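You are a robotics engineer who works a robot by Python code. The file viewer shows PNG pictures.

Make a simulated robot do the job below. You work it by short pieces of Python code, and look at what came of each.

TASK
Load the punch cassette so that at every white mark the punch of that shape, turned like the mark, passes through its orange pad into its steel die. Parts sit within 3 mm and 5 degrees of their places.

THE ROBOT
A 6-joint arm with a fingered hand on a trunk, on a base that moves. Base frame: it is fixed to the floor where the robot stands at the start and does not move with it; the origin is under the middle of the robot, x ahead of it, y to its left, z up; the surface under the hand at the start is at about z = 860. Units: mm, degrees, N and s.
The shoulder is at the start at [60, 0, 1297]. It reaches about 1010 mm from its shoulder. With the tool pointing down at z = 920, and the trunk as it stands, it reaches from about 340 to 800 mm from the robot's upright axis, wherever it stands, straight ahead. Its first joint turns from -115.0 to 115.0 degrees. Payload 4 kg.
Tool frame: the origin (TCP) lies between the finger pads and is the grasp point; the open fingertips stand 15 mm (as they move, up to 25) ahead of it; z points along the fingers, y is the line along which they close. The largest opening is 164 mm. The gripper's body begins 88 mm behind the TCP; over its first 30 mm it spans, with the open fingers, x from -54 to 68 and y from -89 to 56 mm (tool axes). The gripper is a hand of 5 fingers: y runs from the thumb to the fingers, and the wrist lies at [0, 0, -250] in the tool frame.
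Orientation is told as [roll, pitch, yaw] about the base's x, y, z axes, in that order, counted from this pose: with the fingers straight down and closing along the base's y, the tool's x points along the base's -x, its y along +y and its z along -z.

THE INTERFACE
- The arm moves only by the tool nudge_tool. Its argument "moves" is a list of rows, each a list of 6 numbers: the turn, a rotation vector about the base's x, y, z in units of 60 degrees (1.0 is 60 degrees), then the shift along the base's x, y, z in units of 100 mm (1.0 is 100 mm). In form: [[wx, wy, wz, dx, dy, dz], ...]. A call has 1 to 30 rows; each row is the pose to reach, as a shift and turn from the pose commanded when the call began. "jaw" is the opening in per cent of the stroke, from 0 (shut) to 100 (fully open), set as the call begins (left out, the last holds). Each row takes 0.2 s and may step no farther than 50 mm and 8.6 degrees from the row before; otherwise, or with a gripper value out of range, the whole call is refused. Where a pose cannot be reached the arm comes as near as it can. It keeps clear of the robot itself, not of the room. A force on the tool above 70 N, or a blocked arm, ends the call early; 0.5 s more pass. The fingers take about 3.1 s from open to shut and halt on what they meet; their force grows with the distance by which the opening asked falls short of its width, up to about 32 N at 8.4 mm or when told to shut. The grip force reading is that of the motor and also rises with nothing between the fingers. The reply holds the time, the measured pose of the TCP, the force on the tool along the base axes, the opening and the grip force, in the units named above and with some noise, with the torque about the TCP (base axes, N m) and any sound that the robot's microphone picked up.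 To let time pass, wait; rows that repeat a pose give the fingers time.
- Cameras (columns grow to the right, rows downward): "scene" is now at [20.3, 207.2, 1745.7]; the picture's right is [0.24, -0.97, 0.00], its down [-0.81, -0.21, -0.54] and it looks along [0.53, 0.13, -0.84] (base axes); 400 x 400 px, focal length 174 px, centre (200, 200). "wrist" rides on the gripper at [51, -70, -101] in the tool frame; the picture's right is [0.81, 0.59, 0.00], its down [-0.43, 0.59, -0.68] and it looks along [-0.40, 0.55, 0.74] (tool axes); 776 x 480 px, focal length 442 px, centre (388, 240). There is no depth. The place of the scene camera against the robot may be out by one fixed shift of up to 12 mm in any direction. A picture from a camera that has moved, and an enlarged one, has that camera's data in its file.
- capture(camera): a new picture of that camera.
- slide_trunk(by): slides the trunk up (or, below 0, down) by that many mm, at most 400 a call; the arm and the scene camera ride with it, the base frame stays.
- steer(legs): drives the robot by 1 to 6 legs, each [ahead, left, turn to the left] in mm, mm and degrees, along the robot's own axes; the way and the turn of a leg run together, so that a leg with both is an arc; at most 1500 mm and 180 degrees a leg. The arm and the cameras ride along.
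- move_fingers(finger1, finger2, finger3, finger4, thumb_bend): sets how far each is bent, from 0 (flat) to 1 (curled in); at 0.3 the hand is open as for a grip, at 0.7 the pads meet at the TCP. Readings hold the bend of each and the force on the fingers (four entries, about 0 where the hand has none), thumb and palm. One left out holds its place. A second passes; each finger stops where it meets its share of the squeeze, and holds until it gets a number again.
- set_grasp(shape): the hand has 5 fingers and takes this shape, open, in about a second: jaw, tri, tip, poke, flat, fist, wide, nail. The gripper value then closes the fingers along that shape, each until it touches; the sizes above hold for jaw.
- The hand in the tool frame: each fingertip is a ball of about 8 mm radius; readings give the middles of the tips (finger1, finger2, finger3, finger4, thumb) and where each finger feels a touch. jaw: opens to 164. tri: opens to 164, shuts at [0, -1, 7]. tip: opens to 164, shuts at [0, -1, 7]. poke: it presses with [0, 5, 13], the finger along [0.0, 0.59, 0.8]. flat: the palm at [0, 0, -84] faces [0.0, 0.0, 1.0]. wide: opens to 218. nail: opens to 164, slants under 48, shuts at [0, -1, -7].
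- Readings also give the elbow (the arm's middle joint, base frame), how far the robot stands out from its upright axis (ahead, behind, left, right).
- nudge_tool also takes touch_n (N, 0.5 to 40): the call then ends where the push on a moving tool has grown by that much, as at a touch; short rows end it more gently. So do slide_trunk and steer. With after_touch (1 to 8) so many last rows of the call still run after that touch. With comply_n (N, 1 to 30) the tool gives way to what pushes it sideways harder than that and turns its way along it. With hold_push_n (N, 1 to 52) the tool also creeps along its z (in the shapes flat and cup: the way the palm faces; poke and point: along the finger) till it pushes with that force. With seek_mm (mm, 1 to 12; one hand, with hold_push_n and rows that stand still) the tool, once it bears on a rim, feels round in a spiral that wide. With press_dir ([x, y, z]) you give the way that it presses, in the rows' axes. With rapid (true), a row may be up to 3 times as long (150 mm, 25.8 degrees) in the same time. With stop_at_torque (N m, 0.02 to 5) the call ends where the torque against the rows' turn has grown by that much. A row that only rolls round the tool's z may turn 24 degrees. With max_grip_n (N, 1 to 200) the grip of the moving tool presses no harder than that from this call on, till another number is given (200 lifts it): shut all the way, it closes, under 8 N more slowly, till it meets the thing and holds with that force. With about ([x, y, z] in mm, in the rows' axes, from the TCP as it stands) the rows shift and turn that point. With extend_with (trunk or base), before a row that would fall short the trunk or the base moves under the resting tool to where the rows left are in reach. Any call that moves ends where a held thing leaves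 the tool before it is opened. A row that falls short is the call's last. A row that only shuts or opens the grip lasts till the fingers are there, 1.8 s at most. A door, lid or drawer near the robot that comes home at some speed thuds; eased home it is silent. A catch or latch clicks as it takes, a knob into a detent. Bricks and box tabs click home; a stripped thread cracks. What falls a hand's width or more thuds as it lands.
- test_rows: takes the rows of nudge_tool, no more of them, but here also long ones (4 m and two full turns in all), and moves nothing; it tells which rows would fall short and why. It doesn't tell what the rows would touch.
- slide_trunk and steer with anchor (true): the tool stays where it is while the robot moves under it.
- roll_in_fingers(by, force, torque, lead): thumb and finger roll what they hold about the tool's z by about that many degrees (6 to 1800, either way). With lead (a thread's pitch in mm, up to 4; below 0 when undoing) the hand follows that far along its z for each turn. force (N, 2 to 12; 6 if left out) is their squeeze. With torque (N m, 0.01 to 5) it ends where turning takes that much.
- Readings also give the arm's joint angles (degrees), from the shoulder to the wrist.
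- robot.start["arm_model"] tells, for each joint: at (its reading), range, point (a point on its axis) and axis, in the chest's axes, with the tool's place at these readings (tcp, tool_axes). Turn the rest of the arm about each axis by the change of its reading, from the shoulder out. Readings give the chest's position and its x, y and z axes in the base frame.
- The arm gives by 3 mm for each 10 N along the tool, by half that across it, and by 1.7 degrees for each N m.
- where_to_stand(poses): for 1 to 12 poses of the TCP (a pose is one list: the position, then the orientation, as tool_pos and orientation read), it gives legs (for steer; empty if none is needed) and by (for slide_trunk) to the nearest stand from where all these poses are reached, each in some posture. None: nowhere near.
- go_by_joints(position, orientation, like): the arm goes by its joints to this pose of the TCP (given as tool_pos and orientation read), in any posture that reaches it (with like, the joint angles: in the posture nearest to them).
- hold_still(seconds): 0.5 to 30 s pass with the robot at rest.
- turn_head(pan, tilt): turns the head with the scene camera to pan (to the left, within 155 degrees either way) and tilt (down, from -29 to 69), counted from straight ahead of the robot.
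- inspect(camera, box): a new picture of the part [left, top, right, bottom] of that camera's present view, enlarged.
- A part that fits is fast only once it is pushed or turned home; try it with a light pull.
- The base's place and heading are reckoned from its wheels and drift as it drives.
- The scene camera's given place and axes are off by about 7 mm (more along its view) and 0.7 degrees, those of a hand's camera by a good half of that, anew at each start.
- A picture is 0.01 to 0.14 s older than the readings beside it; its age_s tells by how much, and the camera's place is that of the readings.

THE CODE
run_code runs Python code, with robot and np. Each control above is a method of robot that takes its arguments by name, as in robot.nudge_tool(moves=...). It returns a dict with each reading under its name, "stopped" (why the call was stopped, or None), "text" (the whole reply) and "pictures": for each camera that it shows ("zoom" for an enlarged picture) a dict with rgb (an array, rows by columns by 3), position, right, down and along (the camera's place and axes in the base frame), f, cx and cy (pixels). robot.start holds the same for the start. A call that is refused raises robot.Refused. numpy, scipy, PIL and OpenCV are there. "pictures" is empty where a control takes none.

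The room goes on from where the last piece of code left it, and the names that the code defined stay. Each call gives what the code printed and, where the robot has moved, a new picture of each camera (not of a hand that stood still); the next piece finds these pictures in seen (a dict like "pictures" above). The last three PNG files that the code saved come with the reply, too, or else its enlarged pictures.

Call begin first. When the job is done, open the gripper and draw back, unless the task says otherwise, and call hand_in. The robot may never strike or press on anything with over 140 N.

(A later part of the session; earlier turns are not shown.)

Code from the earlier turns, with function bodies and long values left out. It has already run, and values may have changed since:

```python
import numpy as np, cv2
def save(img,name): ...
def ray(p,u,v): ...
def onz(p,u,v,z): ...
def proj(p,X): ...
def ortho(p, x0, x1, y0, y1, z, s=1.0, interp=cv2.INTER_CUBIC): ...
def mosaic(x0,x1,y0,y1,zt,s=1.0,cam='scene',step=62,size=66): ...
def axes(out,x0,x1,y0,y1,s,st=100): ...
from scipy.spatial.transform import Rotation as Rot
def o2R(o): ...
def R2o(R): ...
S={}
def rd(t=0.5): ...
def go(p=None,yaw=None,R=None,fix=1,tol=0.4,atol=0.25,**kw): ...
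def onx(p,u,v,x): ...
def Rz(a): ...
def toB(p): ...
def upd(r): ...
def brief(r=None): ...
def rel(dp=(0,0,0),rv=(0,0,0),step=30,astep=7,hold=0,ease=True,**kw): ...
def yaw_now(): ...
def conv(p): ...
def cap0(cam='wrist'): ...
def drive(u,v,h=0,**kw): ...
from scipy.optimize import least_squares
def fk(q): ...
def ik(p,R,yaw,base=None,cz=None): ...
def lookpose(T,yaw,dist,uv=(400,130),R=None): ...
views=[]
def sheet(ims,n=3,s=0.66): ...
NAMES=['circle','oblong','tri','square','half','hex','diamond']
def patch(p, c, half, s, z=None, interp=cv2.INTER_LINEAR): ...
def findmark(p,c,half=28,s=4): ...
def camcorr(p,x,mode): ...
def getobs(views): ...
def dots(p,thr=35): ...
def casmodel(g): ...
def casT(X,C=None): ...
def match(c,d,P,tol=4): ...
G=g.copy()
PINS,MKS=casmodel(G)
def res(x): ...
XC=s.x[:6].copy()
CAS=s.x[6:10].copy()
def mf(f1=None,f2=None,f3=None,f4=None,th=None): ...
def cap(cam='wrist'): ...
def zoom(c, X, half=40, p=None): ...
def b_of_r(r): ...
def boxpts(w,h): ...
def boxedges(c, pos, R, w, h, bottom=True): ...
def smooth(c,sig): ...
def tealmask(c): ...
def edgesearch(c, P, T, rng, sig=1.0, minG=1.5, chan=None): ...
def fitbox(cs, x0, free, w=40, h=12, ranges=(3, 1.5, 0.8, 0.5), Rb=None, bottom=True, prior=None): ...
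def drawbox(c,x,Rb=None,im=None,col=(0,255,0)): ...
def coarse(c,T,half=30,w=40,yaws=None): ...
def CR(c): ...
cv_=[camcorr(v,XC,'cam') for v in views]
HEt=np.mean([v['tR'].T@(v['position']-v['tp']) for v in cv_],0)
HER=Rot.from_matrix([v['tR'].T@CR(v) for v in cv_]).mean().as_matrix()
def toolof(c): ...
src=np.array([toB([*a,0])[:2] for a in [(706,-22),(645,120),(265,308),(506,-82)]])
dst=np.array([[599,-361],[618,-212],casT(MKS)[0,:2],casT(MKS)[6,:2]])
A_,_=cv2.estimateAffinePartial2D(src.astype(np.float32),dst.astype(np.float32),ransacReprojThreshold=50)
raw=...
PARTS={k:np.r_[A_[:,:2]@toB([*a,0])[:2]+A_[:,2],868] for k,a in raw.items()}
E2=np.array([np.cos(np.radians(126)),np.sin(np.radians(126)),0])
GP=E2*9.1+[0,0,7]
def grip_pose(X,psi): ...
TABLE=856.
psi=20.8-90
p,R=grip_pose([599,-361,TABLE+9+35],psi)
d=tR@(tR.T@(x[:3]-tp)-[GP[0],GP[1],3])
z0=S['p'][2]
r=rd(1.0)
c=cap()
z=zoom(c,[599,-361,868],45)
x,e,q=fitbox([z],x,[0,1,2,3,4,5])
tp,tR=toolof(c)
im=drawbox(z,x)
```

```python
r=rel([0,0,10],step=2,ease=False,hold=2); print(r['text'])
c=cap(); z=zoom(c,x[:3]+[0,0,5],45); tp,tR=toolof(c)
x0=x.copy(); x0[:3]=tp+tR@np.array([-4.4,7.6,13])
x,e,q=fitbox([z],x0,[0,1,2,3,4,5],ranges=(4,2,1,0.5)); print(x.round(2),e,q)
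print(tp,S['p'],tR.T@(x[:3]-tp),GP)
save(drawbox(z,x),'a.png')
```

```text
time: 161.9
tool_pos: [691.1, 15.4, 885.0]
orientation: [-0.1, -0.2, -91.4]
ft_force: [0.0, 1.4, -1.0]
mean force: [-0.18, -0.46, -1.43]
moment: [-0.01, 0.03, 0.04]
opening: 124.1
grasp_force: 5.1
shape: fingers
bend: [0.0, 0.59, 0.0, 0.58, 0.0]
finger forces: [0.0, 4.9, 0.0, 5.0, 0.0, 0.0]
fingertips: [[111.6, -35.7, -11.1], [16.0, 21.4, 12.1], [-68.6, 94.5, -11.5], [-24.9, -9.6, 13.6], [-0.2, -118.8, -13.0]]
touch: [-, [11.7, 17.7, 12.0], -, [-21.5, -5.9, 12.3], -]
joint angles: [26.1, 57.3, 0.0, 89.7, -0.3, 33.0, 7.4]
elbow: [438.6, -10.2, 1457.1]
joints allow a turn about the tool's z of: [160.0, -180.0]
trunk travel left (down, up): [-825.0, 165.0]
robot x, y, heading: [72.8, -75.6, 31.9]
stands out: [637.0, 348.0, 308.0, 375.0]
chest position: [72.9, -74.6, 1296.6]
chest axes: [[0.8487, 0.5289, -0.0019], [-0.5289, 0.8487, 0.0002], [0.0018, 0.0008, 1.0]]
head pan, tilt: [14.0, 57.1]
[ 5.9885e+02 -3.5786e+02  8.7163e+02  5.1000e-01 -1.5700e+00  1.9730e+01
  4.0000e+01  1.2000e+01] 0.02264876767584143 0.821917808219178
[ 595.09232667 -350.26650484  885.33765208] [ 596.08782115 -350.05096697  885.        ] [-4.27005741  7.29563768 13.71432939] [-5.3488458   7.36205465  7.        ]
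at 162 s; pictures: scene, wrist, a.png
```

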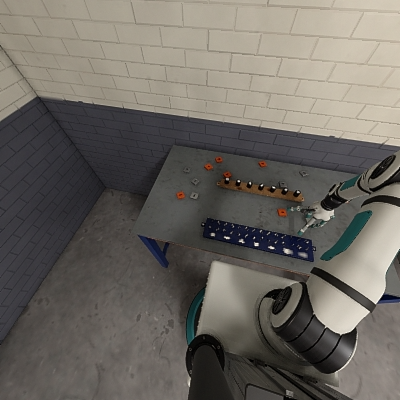

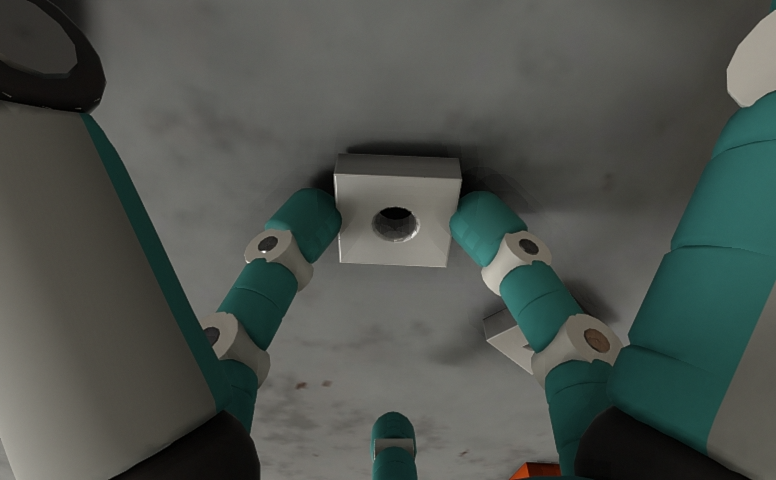

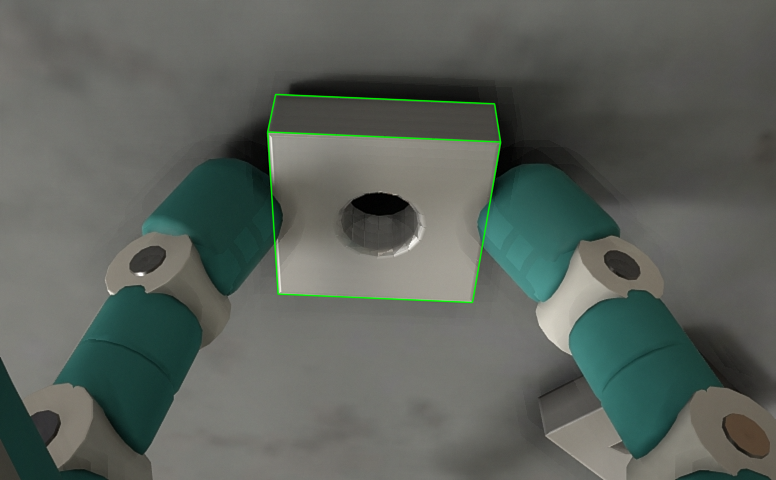

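```python
INH={'x':np.array([-4.3,7.3,13.7,0,0,0,40,12])}
RG=np.stack([E2,np.cross([0,0,-1],E2),[0,0,-1]],1)  # block axes in the tool frame: x along the look direction, z up
def inhand(c=None,ranges=(3,1.5,0.8,0.5),show=True):
    c=cap() if c is None else c
    tp,tR=toolof(c); x0=INH['x'].copy(); x0[:3]=tp+tR@x0[:3]
    z=zoom(c,x0[:3],36)
    x,e,q=fitbox([z],x0,[0,1,2,3,4,5],Rb=tR@RG,ranges=ranges)
    INH['im']=drawbox(z,x,tR@RG); INH['w']=x.copy(); INH['Rw']=tR@RG@Rot.from_euler('xyz',x[3:6],degrees=True).as_matrix(); INH['q']=q
    x=x.copy(); x[:3]=tR.T@(x[:3]-tp)
    if q>0.5: INH['x']=x
    if show: print('in hand',x[:6].round(2).tolist(),'q %.2f'%q,'ff',S['r']['finger forces'],'F',S['F'].round(1))
    return x
rel([0,0,3],hold=1); inhand()
rd(8); inhand()
for k in range(2):
    rel([-20,0,0],ease=False); rel([20,0,0],ease=False)
inhand()
rel(rv=[0,0,10]); rel(rv=[0,0,-10]); inhand(); print(S['r']['text'])
save(INH['im'],'a.png')
```

```text
in hand [-4.06, 7.17, 14.02, 2.53, 0.5, -1.72] q 0.82 ff [0.0, 5.1, 0.1, 5.2, 0.0, 0.0] F [-1.1  0.1 -1.1]
in hand [-4.05, 7.16, 14.0, 2.51, 0.6, -1.72] q 0.82 ff [0.1, 5.1, 0.0, 5.3, 0.0, 0.1] F [ 0.1  0.  -1.2]
in hand [-4.01, 7.18, 14.09, 2.45, 0.81, -1.89] q 0.82 ff [0.0, 5.1, 0.1, 5.2, 0.0, 0.0] F [ 0.6 -0.6 -1.5]
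in hand [-4.03, 7.19, 14.16, 2.44, 1.04, -1.89] q 0.82 ff [0.0, 5.1, 0.1, 5.1, 0.1, 0.0] F [ 0.1 -0.1 -1.4]
time: 175.8
tool_pos: [692.7, 14.5, 887.8]
orientation: [-0.4, 0.0, -91.5]
ft_force: [0.1, 0.0, -1.4]
moment: [0.04, 0.02, 0.0]
opening: 124.1
grasp_force: 5.3
shape: fingers
bend: [0.0, 0.59, 0.0, 0.58, 0.0]
finger forces: [0.0, 5.1, 0.1, 5.1, 0.1, 0.0]
fingertips: [[111.6, -35.7, -11.1], [16.0, 21.4, 12.1], [-68.6, 94.5, -11.5], [-24.9, -9.6, 13.6], [-0.2, -118.8, -13.0]]
touch: [-, [11.9, 18.0, 11.9], -, [-19.8, -5.5, 13.5], -]
joint angles: [26.2, 57.2, 0.0, 89.3, 0.1, 33.8, 7.2]
elbow: [436.1, -12.0, 1459.5]
joints allow a turn about the tool's z of: [160.0, -180.0]
trunk travel left (down, up): [-825.0, 165.0]
robot x, y, heading: [72.8, -75.6, 31.9]
stands out: [638.0, 348.0, 308.0, 376.0]
chest position: [72.9, -74.6, 1296.7]
chest axes: [[0.8487, 0.5289, -0.002], [-0.5289, 0.8487, 0.0003], [0.0018, 0.0008, 1.0]]
head pan, tilt: [14.0, 57.1]
at 176 s; pictures: scene, wrist, a.png
```

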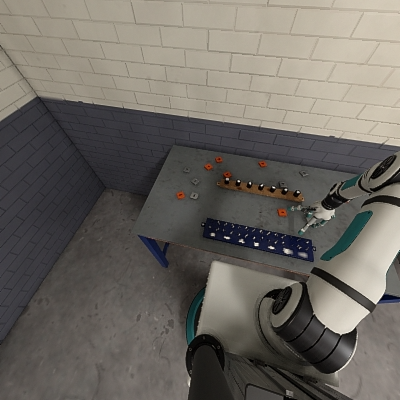

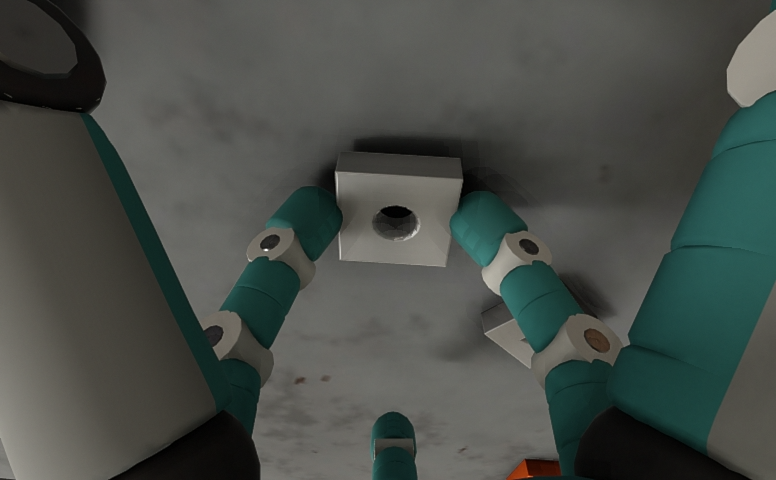

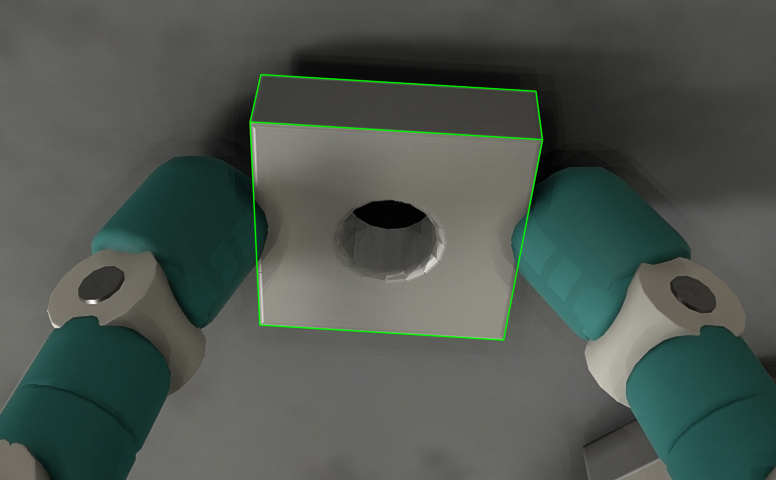

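```python
def locate_cas(c,search=12,show=True,usemarks=True):
    global CAS
    d=dots(c,22); P=casT(PINS); B=np.array([onz(c,u,v,CAS[2]+G[3]) for u,v in d])
    Dv=(B[:,None,:2]-P[None,:,:2]).reshape(-1,2); Dv=Dv[np.linalg.norm(Dv,axis=1)<search]
    dd=np.linalg.norm(Dv[:,None]-Dv[None],axis=2); sc=np.exp(-0.5*(dd/1.0)**2).sum(1); k=sc.argmax()
    second=sc[dd[k]>4].max() if np.any(dd[k]>4) else 0
    C=CAS.copy(); C[:2]+=Dv[dd[k]<1.5].mean(0); C0=C.copy(); mo=[]
    for it,tol in enumerate((5,3,1.5,1.2)):
        m=match(c,d,casT(PINS,C),tol)
        if it==2 and usemarks:
            for i in range(7):
                b=findmark(c,casT(MKS,C)[i],half=22)
                if b is not None and np.linalg.norm(b[0]-casT(MKS,C)[i])<2: mo.append((i,proj(c,b[0])))
        if len(m)<4: break
        J=[j for j,_ in m]; U=np.array([u for _,u in m]); ctr=PINS[J].mean(0)
        def res(C):
            o=[(proj(c,casT(PINS[J],C))-U).ravel(),[(C[2]-C0[2])*0.2,(C[3]-C0[3])*0.3]]+[proj(c,casT(MKS[i],C))-uv for i,uv in mo]
            return np.concatenate(o)
        s=least_squares(res,C,loss='soft_l1',f_scale=0.3); C=s.x
    ok=len(m)>=6 and np.sqrt(np.mean(s.fun**2))<0.6
    if show: print('cas',C.round(2),'n',len(m),'marks',len(mo),'rms %.2f'%np.sqrt(np.mean(s.fun**2)),'vote %.1f/%.1f'%(sc[k],second),'' if ok else 'BAD')
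    im=c['rgb'].copy()
    for j,w in enumerate(proj(c,casT(PINS,C))):
        if 0<w[0]<776 and 0<w[1]<480: cv2.circle(im,(int(w[0]),int(w[1])),5,(0,255,0) if j in J else (255,0,0),1)
    INH['casim']=im
    if ok: CAS=C
    return ok
def station(name,h=0): return casT([0,-(NAMES.index(name)-3)*G[0],h])
def place_err(name,hbottom):
    # shift and turn that bring the held block level over the nest with its bottom hbottom over the plate
    T=station(name,hbottom+12); Rt=Rz(CAS[3]+INH.get('dpsi',0))
    rv=Rot.from_matrix(Rt@INH['Rw'].T).as_rotvec(degrees=True)
    return T-INH['w'][:3],rv
def move_pt(X,dp,rv,tp,**kw):
    # move so that the point X (camera-derived) shifts by dp and the tool turns by rv
    Rr=Rot.from_rotvec(rv,degrees=True).as_matrix()
    return rel(dp+(X-tp)-Rr@(X-tp),rv,**kw)
def align(name,hb,n=3,tol=0.35,**kw):
    for i in range(n+1):
        c=cap(); ok=locate_cas(c,6); inhand(c); dp,rv=place_err(name,hb)
        print('  err',dp.round(2),rv.round(2))
        if not ok or INH['q']<0.5: return False
        if i==n or (np.hypot(dp[0],dp[1])<tol and abs(dp[2])<1.5 and abs(rv[2])<0.5 and np.hypot(rv[0],rv[1])<1.0): break
        r=move_pt(INH['w'][:3],dp,rv,toolof(c)[0],step=10,astep=3,hold=2,**kw)
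        if r['stopped']: print('STOP',r['stopped']); return False
    return True
rel([0,0,60],step=12); inhand()
p,R=grip_pose(station('circle',60)+[-20,0,0],CAS[3])
go(p,yaw=CAS[3]-54,step=20,astep=5,fix=0); rd(); print(brief())
c=cap(); locate_cas(c); inhand(c); print(place_err('circle',26))
save(np.hstack([INH['casim'],INH['im']]),'a.png')
```

```text
in hand [-4.9, 8.16, 15.85, 2.0, 0.27, -2.21] q 0.85 ff [0.1, 5.1, 0.1, 5.2, 0.0, 0.1] F [-1.   0.4 -1.8]
t=185 p=[407.2, 141.8, 937.5] o=[0.4, -0.2, -52.6] F=[-0.0, -0.4, -1.3] M=[0.03, -0.01, 0.0] open=124.1 grip=5.1 q=[-36.3, 35.7, 0.0, 125.9, -0.1, 17.8, -0.8] stop=None
cas [445.38 -83.07 872.18   1.37] n 8 marks 2 rms 0.29 vote 7.8/2.8 
in hand [-3.95, 7.22, 14.34, 2.15, 2.73, -1.82] q 0.83 ff [0.1, 5.0, 0.0, 5.1, 0.1, 0.1] F [-0.  -0.4 -1.3]
(array([ 24.44495601,  -3.74048861, -13.20547197]), array([-2.37042323, -2.26776379,  1.75125098]))
at 185 s; pictures: scene, wrist, a.png
```

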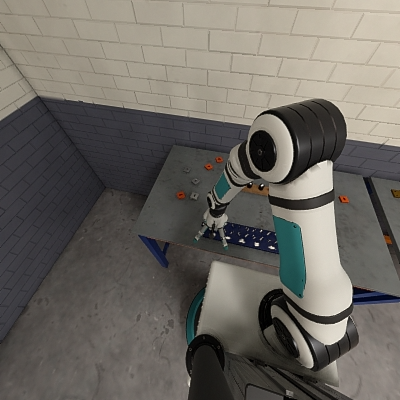

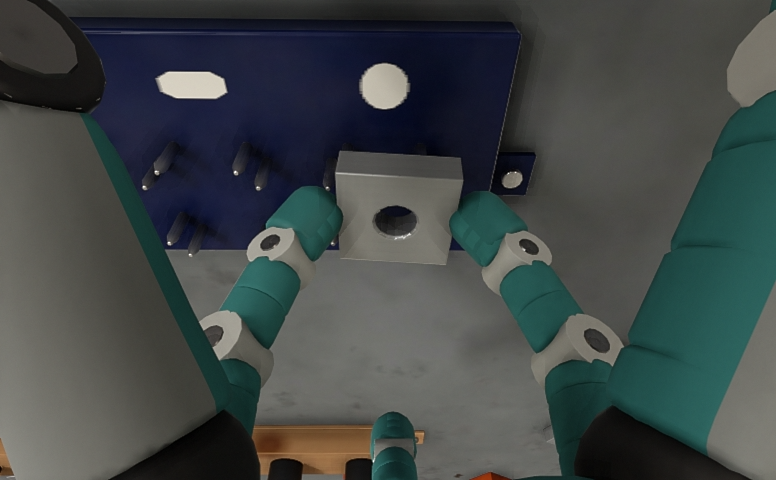

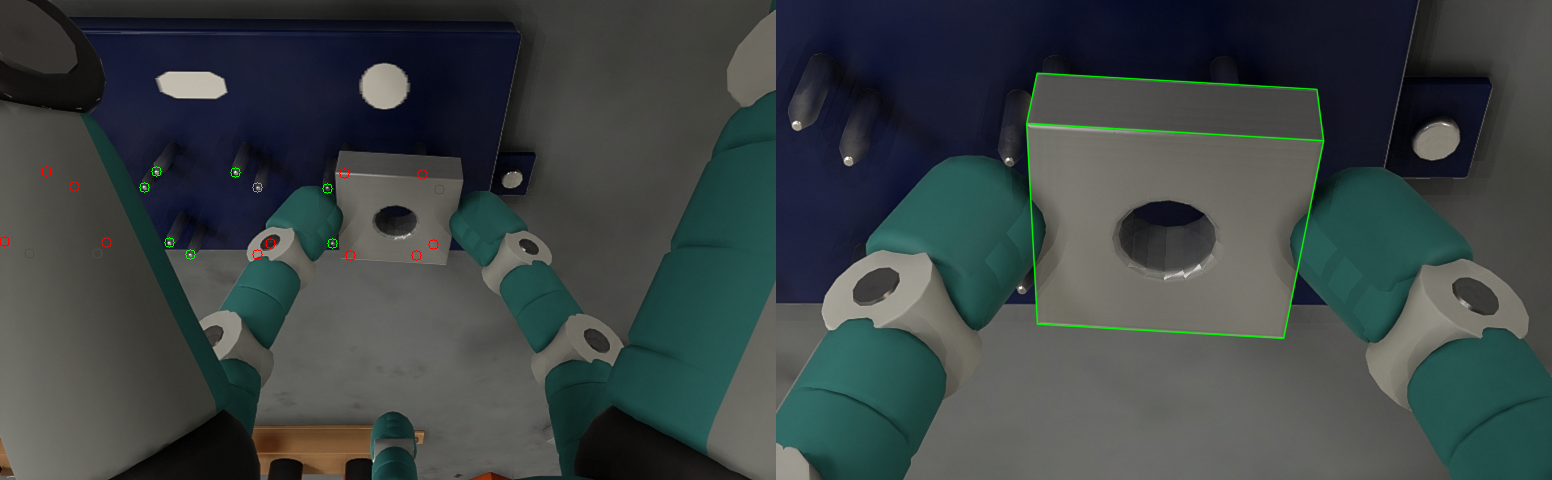

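```python
dp,rv=place_err('circle',26)
move_pt(INH['w'][:3],dp,rv,toolof(c)[0],step=10,astep=3,hold=2)
print(align('circle',23)); print(brief())
save(np.hstack([INH['casim'],INH['im']]),'a.png')
```

```text
cas [445.15 -83.89 873.37   1.48] n 12 marks 0 rms 0.29 vote 10.7/1.0 
in hand [-3.95, 7.24, 14.41, 2.21, 3.22, -1.81] q 0.83 ff [0.0, 5.2, 0.0, 5.0, 0.1, 0.0] F [ 0.3 -0.1 -1.9]
  err [ 0.29 -1.31 -3.04] [-0.17 -0.54  0.49]
cas [444.94 -82.8  872.79   1.45] n 12 marks 0 rms 0.25 vote 11.7/1.0 
in hand [-3.93, 7.23, 14.4, 2.17, 3.3, -1.81] q 0.83 ff [0.0, 5.1, 0.0, 5.1, 0.1, 0.0] F [ 0.3 -0.1 -1.8]
  err [-1.64  0.85 -0.55] [ 0.31 -0.09 -0.02]
cas [444.59 -83.56 872.93   1.51] n 12 marks 0 rms 0.26 vote 11.8/1.0 
in hand [-3.94, 7.21, 14.4, 2.16, 3.31, -1.8] q 0.83 ff [0.0, 5.1, 0.0, 5.1, 0.1, 0.1] F [-0.6  0.1 -1.6]
  err [-0.25  0.1   0.21] [-0.04 -0.06 -0.46]
True
t=188 p=[431.0, 138.0, 921.6] o=[1.2, -3.8, -50.3] F=[-0.6, 0.1, -1.6] M=[-0.01, -0.0, 0.01] open=124.1 grip=5.1 q=[-36.0, 39.4, 0.0, 122.7, -12.6, 16.8, 8.6] stop=None
at 188 s; pictures: scene, wrist, a.png
```

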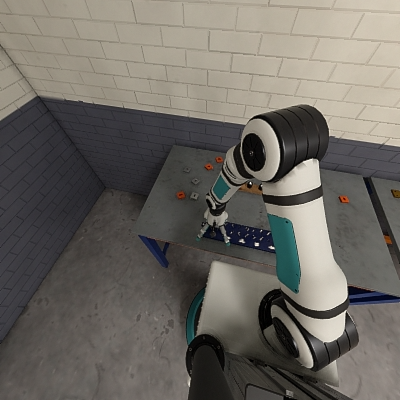

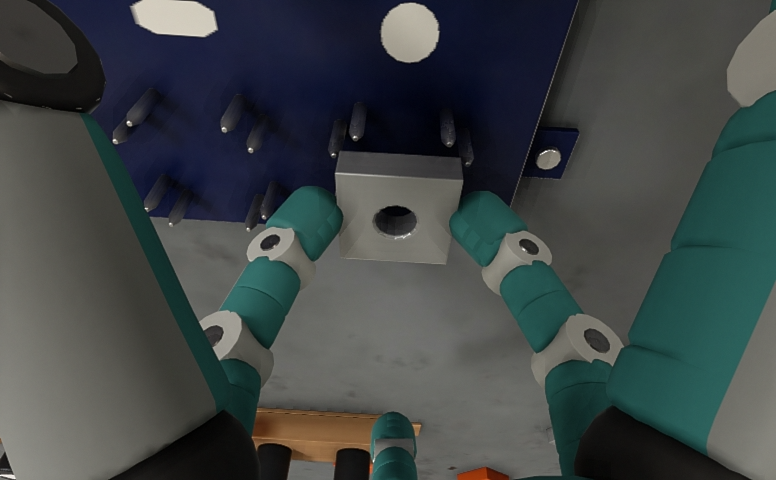

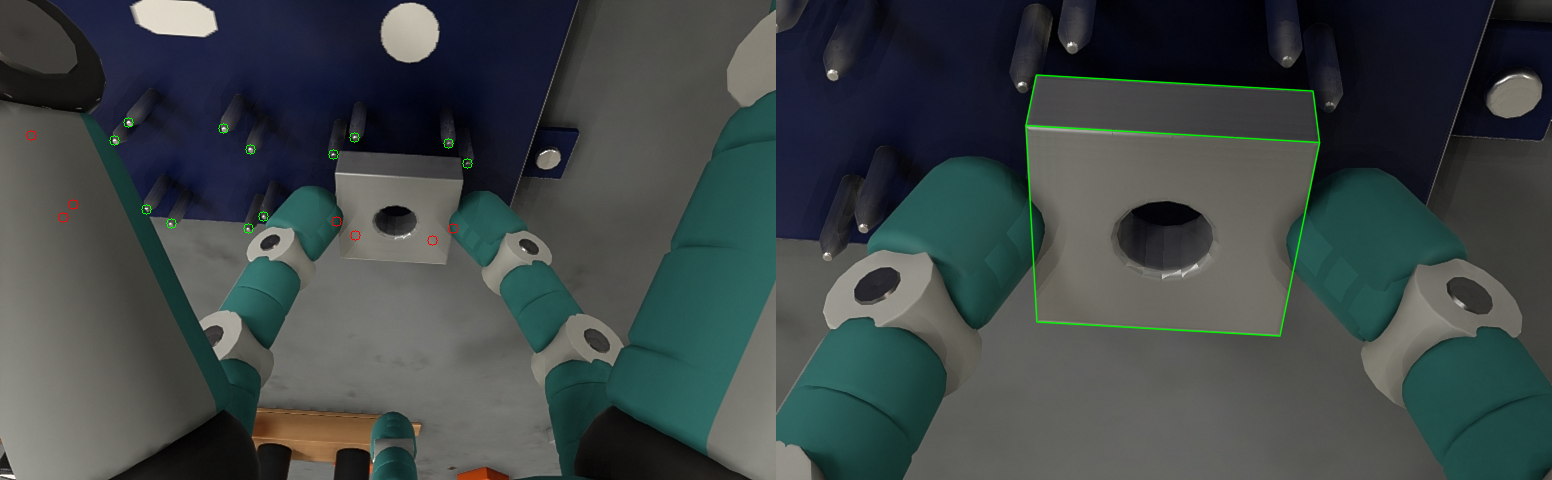

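```python
def status(name,hb):
    c=cap(); ok=locate_cas(c,4); inhand(c); dp,rv=place_err(name,hb); print('  err',dp.round(2),rv.round(2),brief()); return dp,rv
r=rel([0,0,-9],step=1,ease=False,touch_n=3); print(r['stopped']); rd(); dp,rv=status('circle',0)
if not r['stopped']:
    r=rel([0,0,dp[2]-2],step=1,ease=False,touch_n=3); print(r['stopped']); rd(); status('circle',0)
print(S['r']['text'])
save(np.hstack([INH['casim'],INH['im']]),'a.png')
```

```text
None
cas [445.74 -84.64 872.86   1.4 ] n 11 marks 2 rms 0.42 vote 10.7/1.0 
in hand [-4.76, 8.75, 14.72, 2.07, 10.35, -2.17] q 0.80 ff [0.0, 6.1, 0.1, 5.3, 0.0, 0.0] F [2.1 1.  0.4]
  err [ -0.75   0.27 -13.59] [ 0.24 -6.99  0.12] t=191 p=[430.9, 136.8, 913.0] o=[1.3, -3.9, -50.3] F=[2.1, 1.0, 0.4] M=[-0.02, 0.0, -0.01] open=124.1 grip=5.7 q=[-36.1, 40.7, 0.0, 122.5, -13.6, 15.6, 9.7] stop=None
stopped in row 5: the force on the tool changed by as much as was asked; the commanded pose now lies on the row's line, as far along as the tool got
cas [444.2  -83.14 871.89   1.22] n 11 marks 2 rms 0.43 vote 12.3/0.0 
in hand [-5.44, 9.25, 14.66, 2.02, 14.56, -2.05] q 0.76 ff [0.0, 5.3, 0.1, 5.7, 0.0, 0.1] F [ 2.8 -0.2  0.8]
  err [ -1.3    0.19 -11.89] [  0.4  -11.19   0.06] t=193 p=[430.5, 137.5, 910.6] o=[1.3, -3.9, -50.3] F=[2.8, -0.2, 0.8] M=[0.01, -0.09, 0.03] open=124.1 grip=5.8 q=[-36.2, 41.0, 0.0, 122.3, -13.9, 15.5, 10.0] stop=None
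time: 192.9
tool_pos: [294.0, 343.2, 910.6]
orientation: [1.3, -3.9, -18.6]
ft_force: [1.3, 2.1, 0.7]
mean force: [2.49, 1.26, 0.83]
moment: [0.05, -0.07, 0.03]
opening: 124.1
grasp_force: 5.8
shape: fingers
bend: [0.0, 0.59, 0.0, 0.58, 0.0]
finger forces: [0.0, 5.3, 0.1, 5.7, 0.0, 0.1]
fingertips: [[111.6, -35.7, -11.1], [15.5, 22.8, 12.3], [-68.6, 94.5, -11.5], [-24.6, -9.0, 14.5], [-0.2, -118.8, -13.0]]
touch: [-, [11.6, 19.0, 11.9], -, [-20.8, -5.8, 13.0], -]
joint angles: [-36.2, 41.0, 0.0, 122.3, -13.9, 15.5, 10.0]
elbow: [218.4, 200.5, 1539.5]
trunk travel left (down, up): [-825.0, 165.0]
robot x, y, heading: [72.8, -75.6, 31.9]
stands out: [539.0, 348.0, 313.0, 319.0]
chest position: [71.8, -72.3, 1295.6]
chest axes: [[0.8487, 0.5288, -0.0014], [-0.5288, 0.8487, -0.0019], [0.0002, 0.0024, 1.0]]
head pan, tilt: [14.0, 57.1]
at 193 s; pictures: scene, wrist, a.png
```

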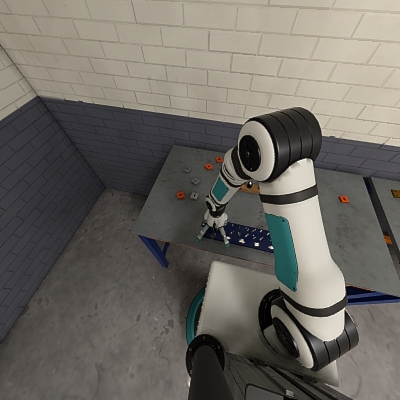

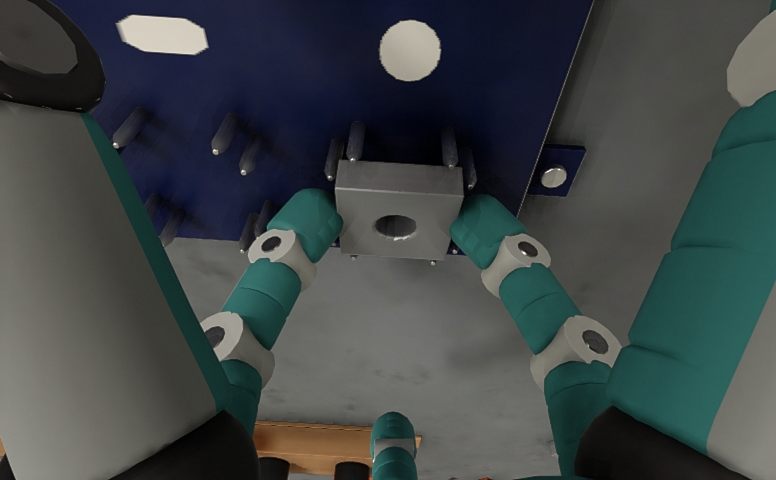

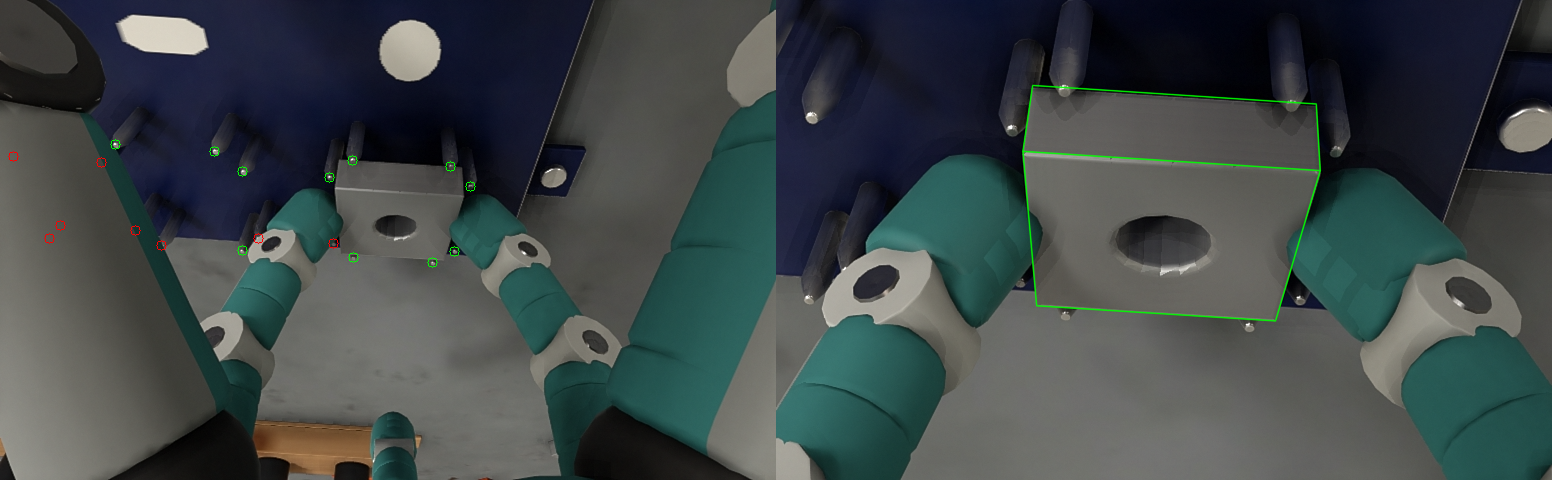

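```python
rel([0.5,0,9],step=2,ease=False,hold=2); rd(1); dp,rv=status('circle',22)
print(align('circle',22,n=4)); print(brief())
save(np.hstack([INH['casim'],INH['im']]),'a.png')
```

```text
cas [444.61 -83.46 872.31   1.4 ] n 11 marks 1 rms 0.35 vote 11.2/0.0 
in hand [-4.24, 7.99, 14.95, 2.08, 10.8, -1.62] q 0.81 ff [0.0, 4.9, 0.0, 4.9, 0.0, 0.1] F [-0.2 -0.1 -1.4]
  err [-0.2   0.22  1.38] [ 0.36 -7.54 -0.4 ] t=195 p=[431.4, 136.9, 920.1] o=[1.2, -3.8, -50.3] F=[-0.2, -0.1, -1.4] M=[-0.02, 0.0, 0.03] open=124.1 grip=4.7 q=[-36.1, 39.6, 0.0, 122.7, -12.8, 16.5, 8.8] stop=None
cas [444.64 -83.46 872.3    1.41] n 11 marks 1 rms 0.36 vote 11.5/1.3 
in hand [-4.21, 7.99, 14.92, 2.02, 10.81, -1.65] q 0.81 ff [0.0, 4.9, 0.0, 4.9, 0.0, 0.1] F [-0.2 -0.1 -1.4]
  err [-0.18  0.19  1.34] [ 0.42 -7.54 -0.36]
cas [446.28 -84.16 872.92   1.39] n 11 marks 0 rms 0.39 vote 10.4/1.9 
in hand [-4.18, 7.82, 14.84, 1.81, 11.76, -1.68] q 0.83 ff [0.0, 5.0, 0.0, 4.9, 0.0, 0.0] F [ 0.2 -0.  -1.5]
  err [0.18 0.29 1.29] [-0.07 -0.92  0.18]
True
t=197 p=[428.6, 137.5, 917.6] o=[7.6, -8.1, -51.4] F=[0.2, -0.0, -1.5] M=[0.02, 0.03, -0.01] open=124.1 grip=4.6 q=[-38.7, 38.7, 0.0, 127.4, -51.8, 10.1, 50.6] stop=None
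at 197 s; pictures: scene, wrist, a.png
```

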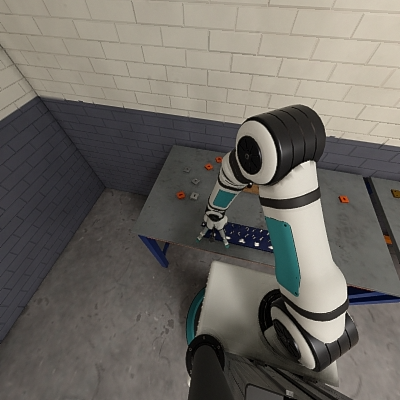

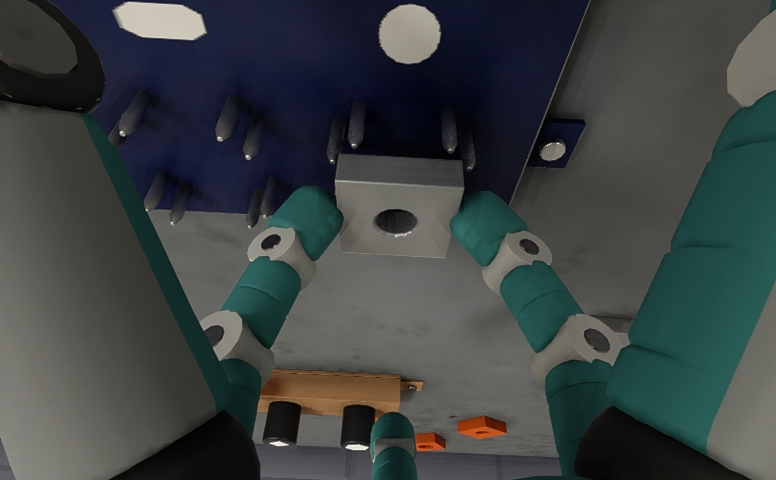

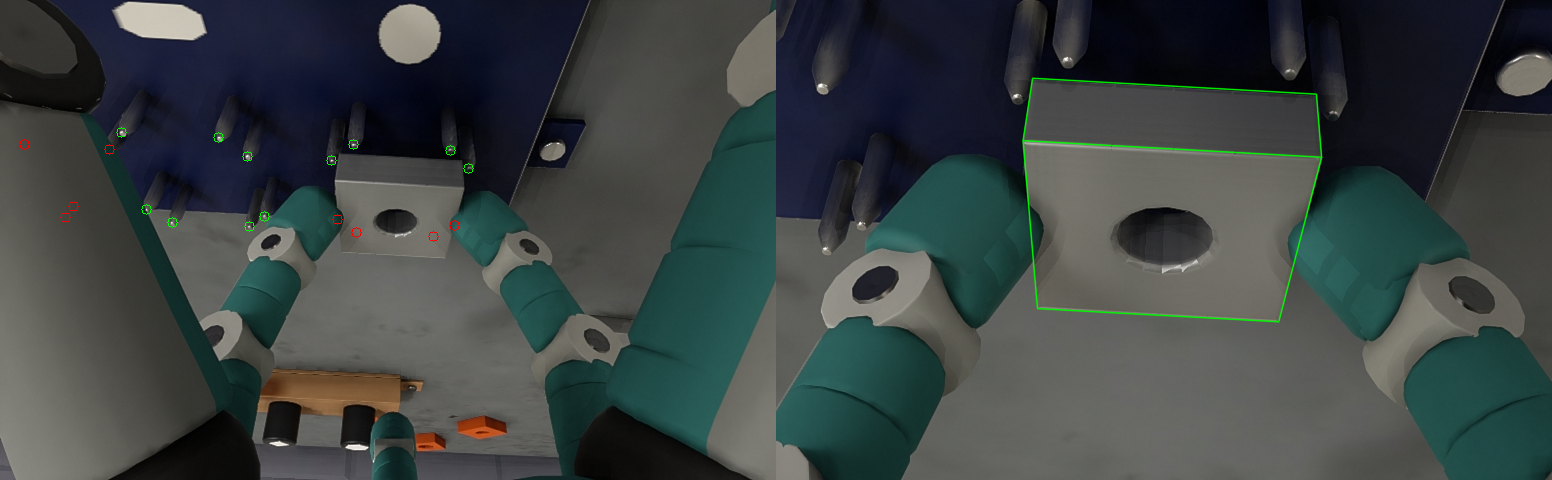

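```python
def meas(name):
    c=cap(); ok=locate_cas(c,4,show=False,usemarks=False); inhand(c,show=False,ranges=(2,1,0.5))
    Xb=INH['w'][:3]-INH['Rw'][:,2]*12
    b=Xb-station(name); rv=Rot.from_matrix(Rz(CAS[3]+INH.get('dpsi',0))@INH['Rw'].T).as_rotvec(degrees=True)
    print('  bottom',b.round(2).tolist(),'rv',rv.round(1).tolist(),'pitch %.1f z %.1f'%(INH['x'][4],INH['x'][2]),'F',S['F'].round(1).tolist(),'q %.2f'%INH['q'],'' if ok else 'BADCAS')
    return b,rv,Xb,toolof(c)[0],ok and INH['q']>0.45
def descend(name,hto,dz=1.5,bias=(0,0),gain=0.8,nmax=12):
    for i in range(nmax):
        b,rv,Xb,tp,ok=meas(name)
        if not ok: return 'lost'
        if b[2]<hto+0.4: return 'ok'
        if np.hypot(rv[0],rv[1])>4: return 'tilt'
        e=np.array(bias)-b[:2]
        st=min(dz,b[2]-hto) if (np.abs(e).max()<0.6 or b[2]>21) else 0.0
        rvc=np.where(np.abs(rv)>[1.2,1.2,0.5],rv*0.8,0)
        r=move_pt(Xb,np.r_[e*gain,-st],rvc,tp,hold=2,ease=False)
        if r['stopped']: return r['stopped']
        if S['F'][2]>2.5: meas(name); return 'force'
    return 'n'
print(descend('circle',12,bias=(0.15,0)))
save(np.hstack([INH['casim'],INH['im']]),'a.png')
```

```text
bottom [-0.37, -0.28, 20.7] rv [-0.1, -0.9, 0.2] pitch 11.7 z 14.9 F [0.2, -0.0, -1.5] q 0.83 
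  bottom [1.1, 0.5, 18.47] rv [0.0, -0.9, 0.3] pitch 11.7 z 14.9 F [0.3, 0.5, -1.5] q 0.82 
  bottom [0.48, 0.13, 19.32] rv [-0.0, -1.0, 0.2] pitch 11.7 z 14.9 F [0.1, -0.1, -0.8] q 0.82 
  bottom [-0.04, -0.46, 17.65] rv [0.1, -1.0, 0.4] pitch 11.7 z 14.8 F [-0.1, -0.1, -1.4] q 0.82 
  bottom [-0.15, 0.29, 16.53] rv [0.0, -0.9, 0.3] pitch 11.7 z 14.8 F [0.0, -0.0, -1.5] q 0.83 
  bottom [0.08, 0.08, 15.25] rv [0.0, -1.0, 0.2] pitch 11.7 z 14.8 F [-0.1, 0.3, -0.7] q 0.82 
  bottom [0.5, -0.17, 12.85] rv [0.1, -1.1, 0.4] pitch 11.9 z 14.8 F [0.2, 0.2, -1.2] q 0.82 
  bottom [-0.06, 0.44, 12.89] rv [-0.1, 0.5, 0.3] pitch 10.3 z 14.7 F [0.3, 0.1, -1.3] q 0.80 
  bottom [0.05, 0.2, 11.48] rv [-0.1, -0.7, 0.3] pitch 11.5 z 14.8 F [-0.7, 0.1, -1.4] q 0.79 
ok
at 203 s; pictures: scene, wrist, a.png
```

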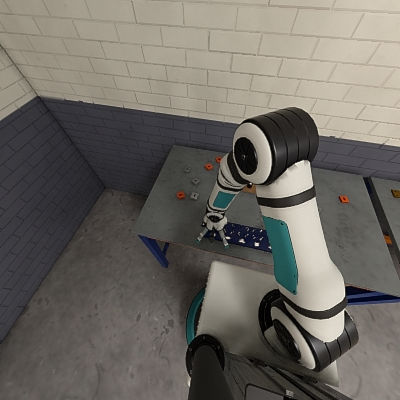

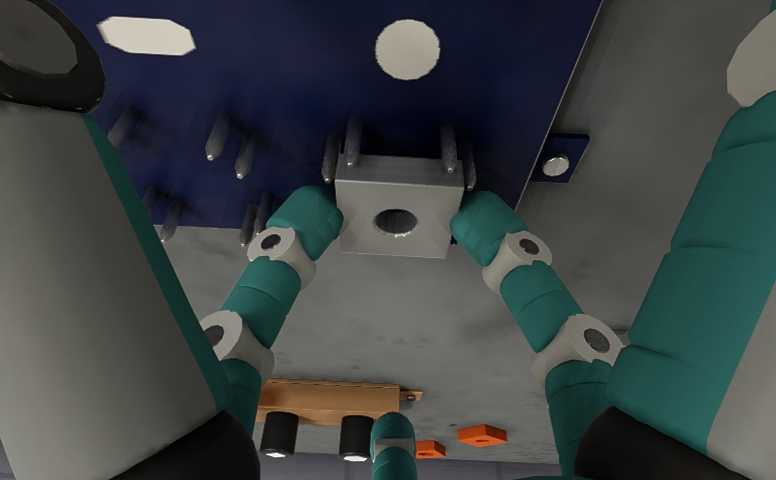

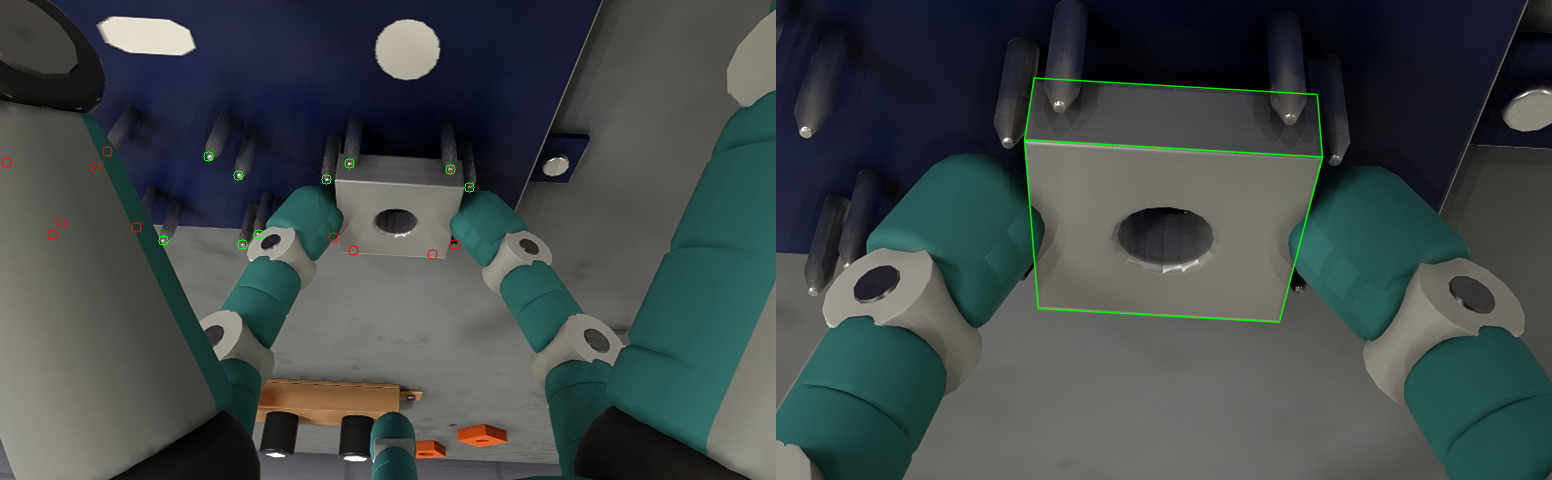

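```python
res_=descend('circle',1.5,dz=3); print(res_)
if res_=='ok':
    r=rel([0,0,-4],step=1,ease=False,touch_n=2.5); print(r['stopped']); rd(); b=meas('circle')[0]; print(S['r']['finger forces'])
save(np.hstack([INH['casim'],INH['im']]),'a.png')
```

```text
bottom [0.03, 0.21, 11.5] rv [-0.1, -0.7, 0.3] pitch 11.5 z 14.8 F [-0.7, 0.1, -1.4] q 0.79 
  bottom [-0.66, -0.31, 8.94] rv [0.2, -0.3, 0.3] pitch 11.1 z 14.6 F [0.3, 1.1, -1.6] q 0.82 
  bottom [-0.66, -0.23, 8.9] rv [-0.0, -0.3, 0.2] pitch 11.2 z 14.7 F [-0.1, 0.6, -1.1] q 0.82 
  bottom [-0.47, -0.24, 8.94] rv [0.2, -2.3, 0.2] pitch 13.2 z 14.8 F [0.1, 0.8, -1.5] q 0.76 
  bottom [-0.17, 0.05, 6.06] rv [0.4, -0.6, 0.1] pitch 13.0 z 14.8 F [0.2, -0.0, -1.2] q 0.79 
  bottom [-0.08, 0.52, 2.99] rv [0.2, -1.2, 0.2] pitch 13.8 z 15.0 F [-0.1, -1.2, -1.1] q 0.77 
  bottom [-0.03, 0.5, 1.13] rv [0.1, -0.8, 0.3] pitch 14.4 z 15.0 F [-0.4, -0.2, -1.2] q 0.78 
ok
stopped in row 4: the force on the tool changed by as much as was asked; the commanded pose now lies on the row's line, as far along as the tool got
  bottom [0.35, 0.08, 0.45] rv [0.2, 0.5, 0.2] pitch 13.1 z 14.6 F [-0.3, 0.7, -0.2] q 0.76 
[0.0, 5.8, 0.1, 5.4, 0.0, 0.0]
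at 209 s; pictures: scene, wrist, a.png
```

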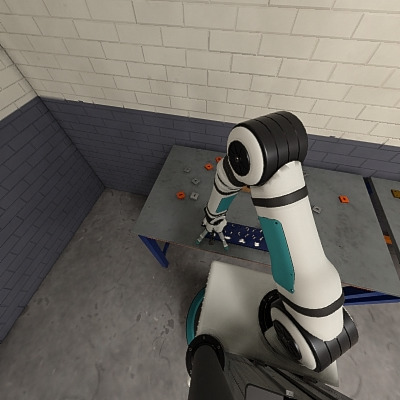

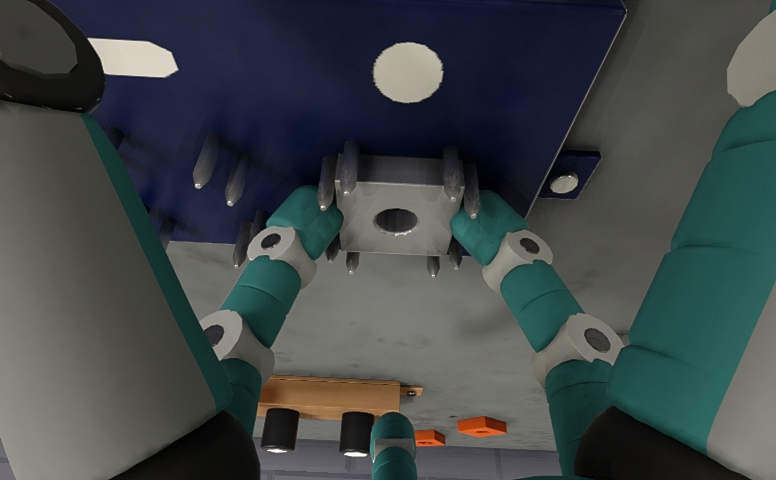

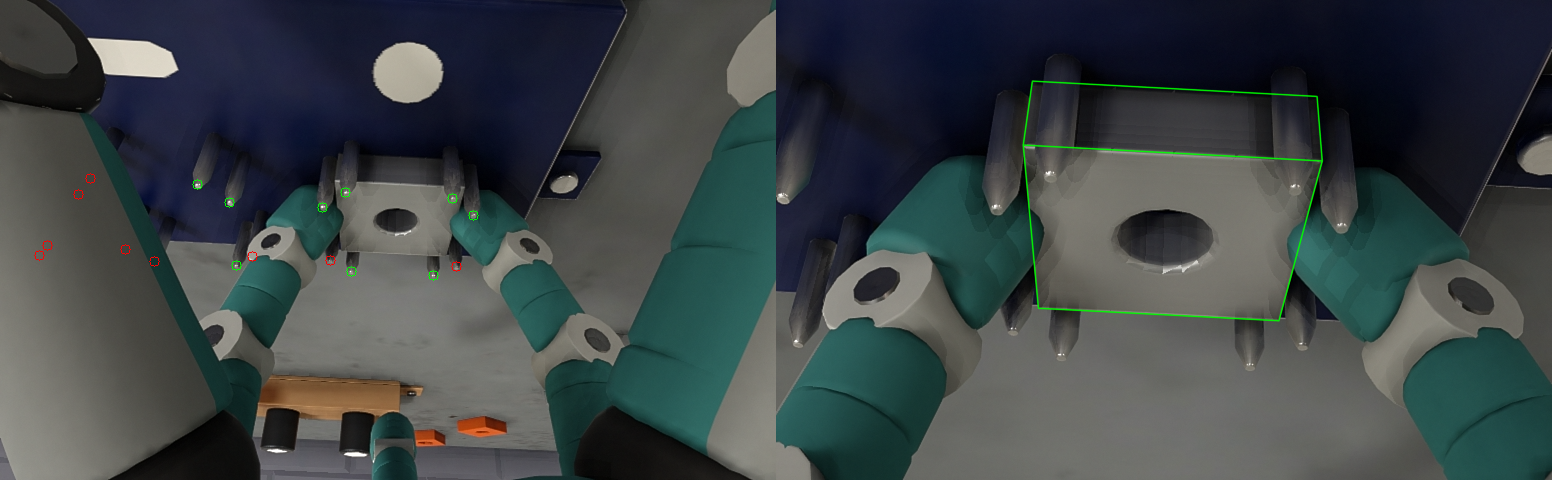

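```python
BOPEN=0.56
r=mf(f2=BOPEN,f4=BOPEN); print(r['finger forces'],r['fingertips'],S['F'])
r=rel([0,0,40],step=8,touch_n=6); print(brief())
go(S['p']+[-5,0,15],yaw=CAS[3]-54,fix=0); rd()
def check(name,level):
    c=cap(); locate_cas(c,5); T=station(name,12*level); z=zoom(c,T,45)
    x,e,q=fitbox([z],[*T,0,0,CAS[3]],[0,1,2,3,4,5],ranges=(2,1,0.5),bottom=False)
    print('seat',name,level,(x[:3]-T).round(2),(x[3:6]-[0,0,CAS[3]]).round(1),'q %.2f'%q); INH['im']=drawbox(z,x)
check('circle',1); print(brief())
save(np.hstack([INH['casim'],INH['im']]),'a.png')
```

```text
[0.1, 0.0, 0.0, 0.1, 0.0, 0.1] [[111.6, -35.7, -11.1], [21.9, 29.9, 7.4], [-68.6, 94.5, -11.5], [-39.5, -13.5, 8.9], [-0.2, -118.8, -13.0]] [-0.1348777  0.0480417  0.12     ]
t=212 p=[429.5, 137.6, 937.8] o=[9.7, -9.8, -51.7] F=[-0.6, -0.1, -0.5] M=[0.04, -0.0, -0.01] open=124.1 grip=0.0 q=[-39.8, 35.3, 0.0, 129.9, -62.7, 11.2, 62.4] stop=None
cas [443.54 -84.46 872.85   1.24] n 16 marks 1 rms 0.25 vote 15.5/1.3 
seat circle 1 [0.   0.21 0.96] [-0.3 -0.3 -0. ] q 0.99
t=214 p=[423.1, 136.9, 950.7] o=[0.1, -0.1, -52.8] F=[-0.1, 0.4, -0.4] M=[-0.03, 0.01, 0.01] open=124.1 grip=0.0 q=[-34.4, 34.7, 0.0, 124.1, -0.1, 21.0, -2.6] stop=None
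at 214 s; pictures: scene, wrist, a.png
```

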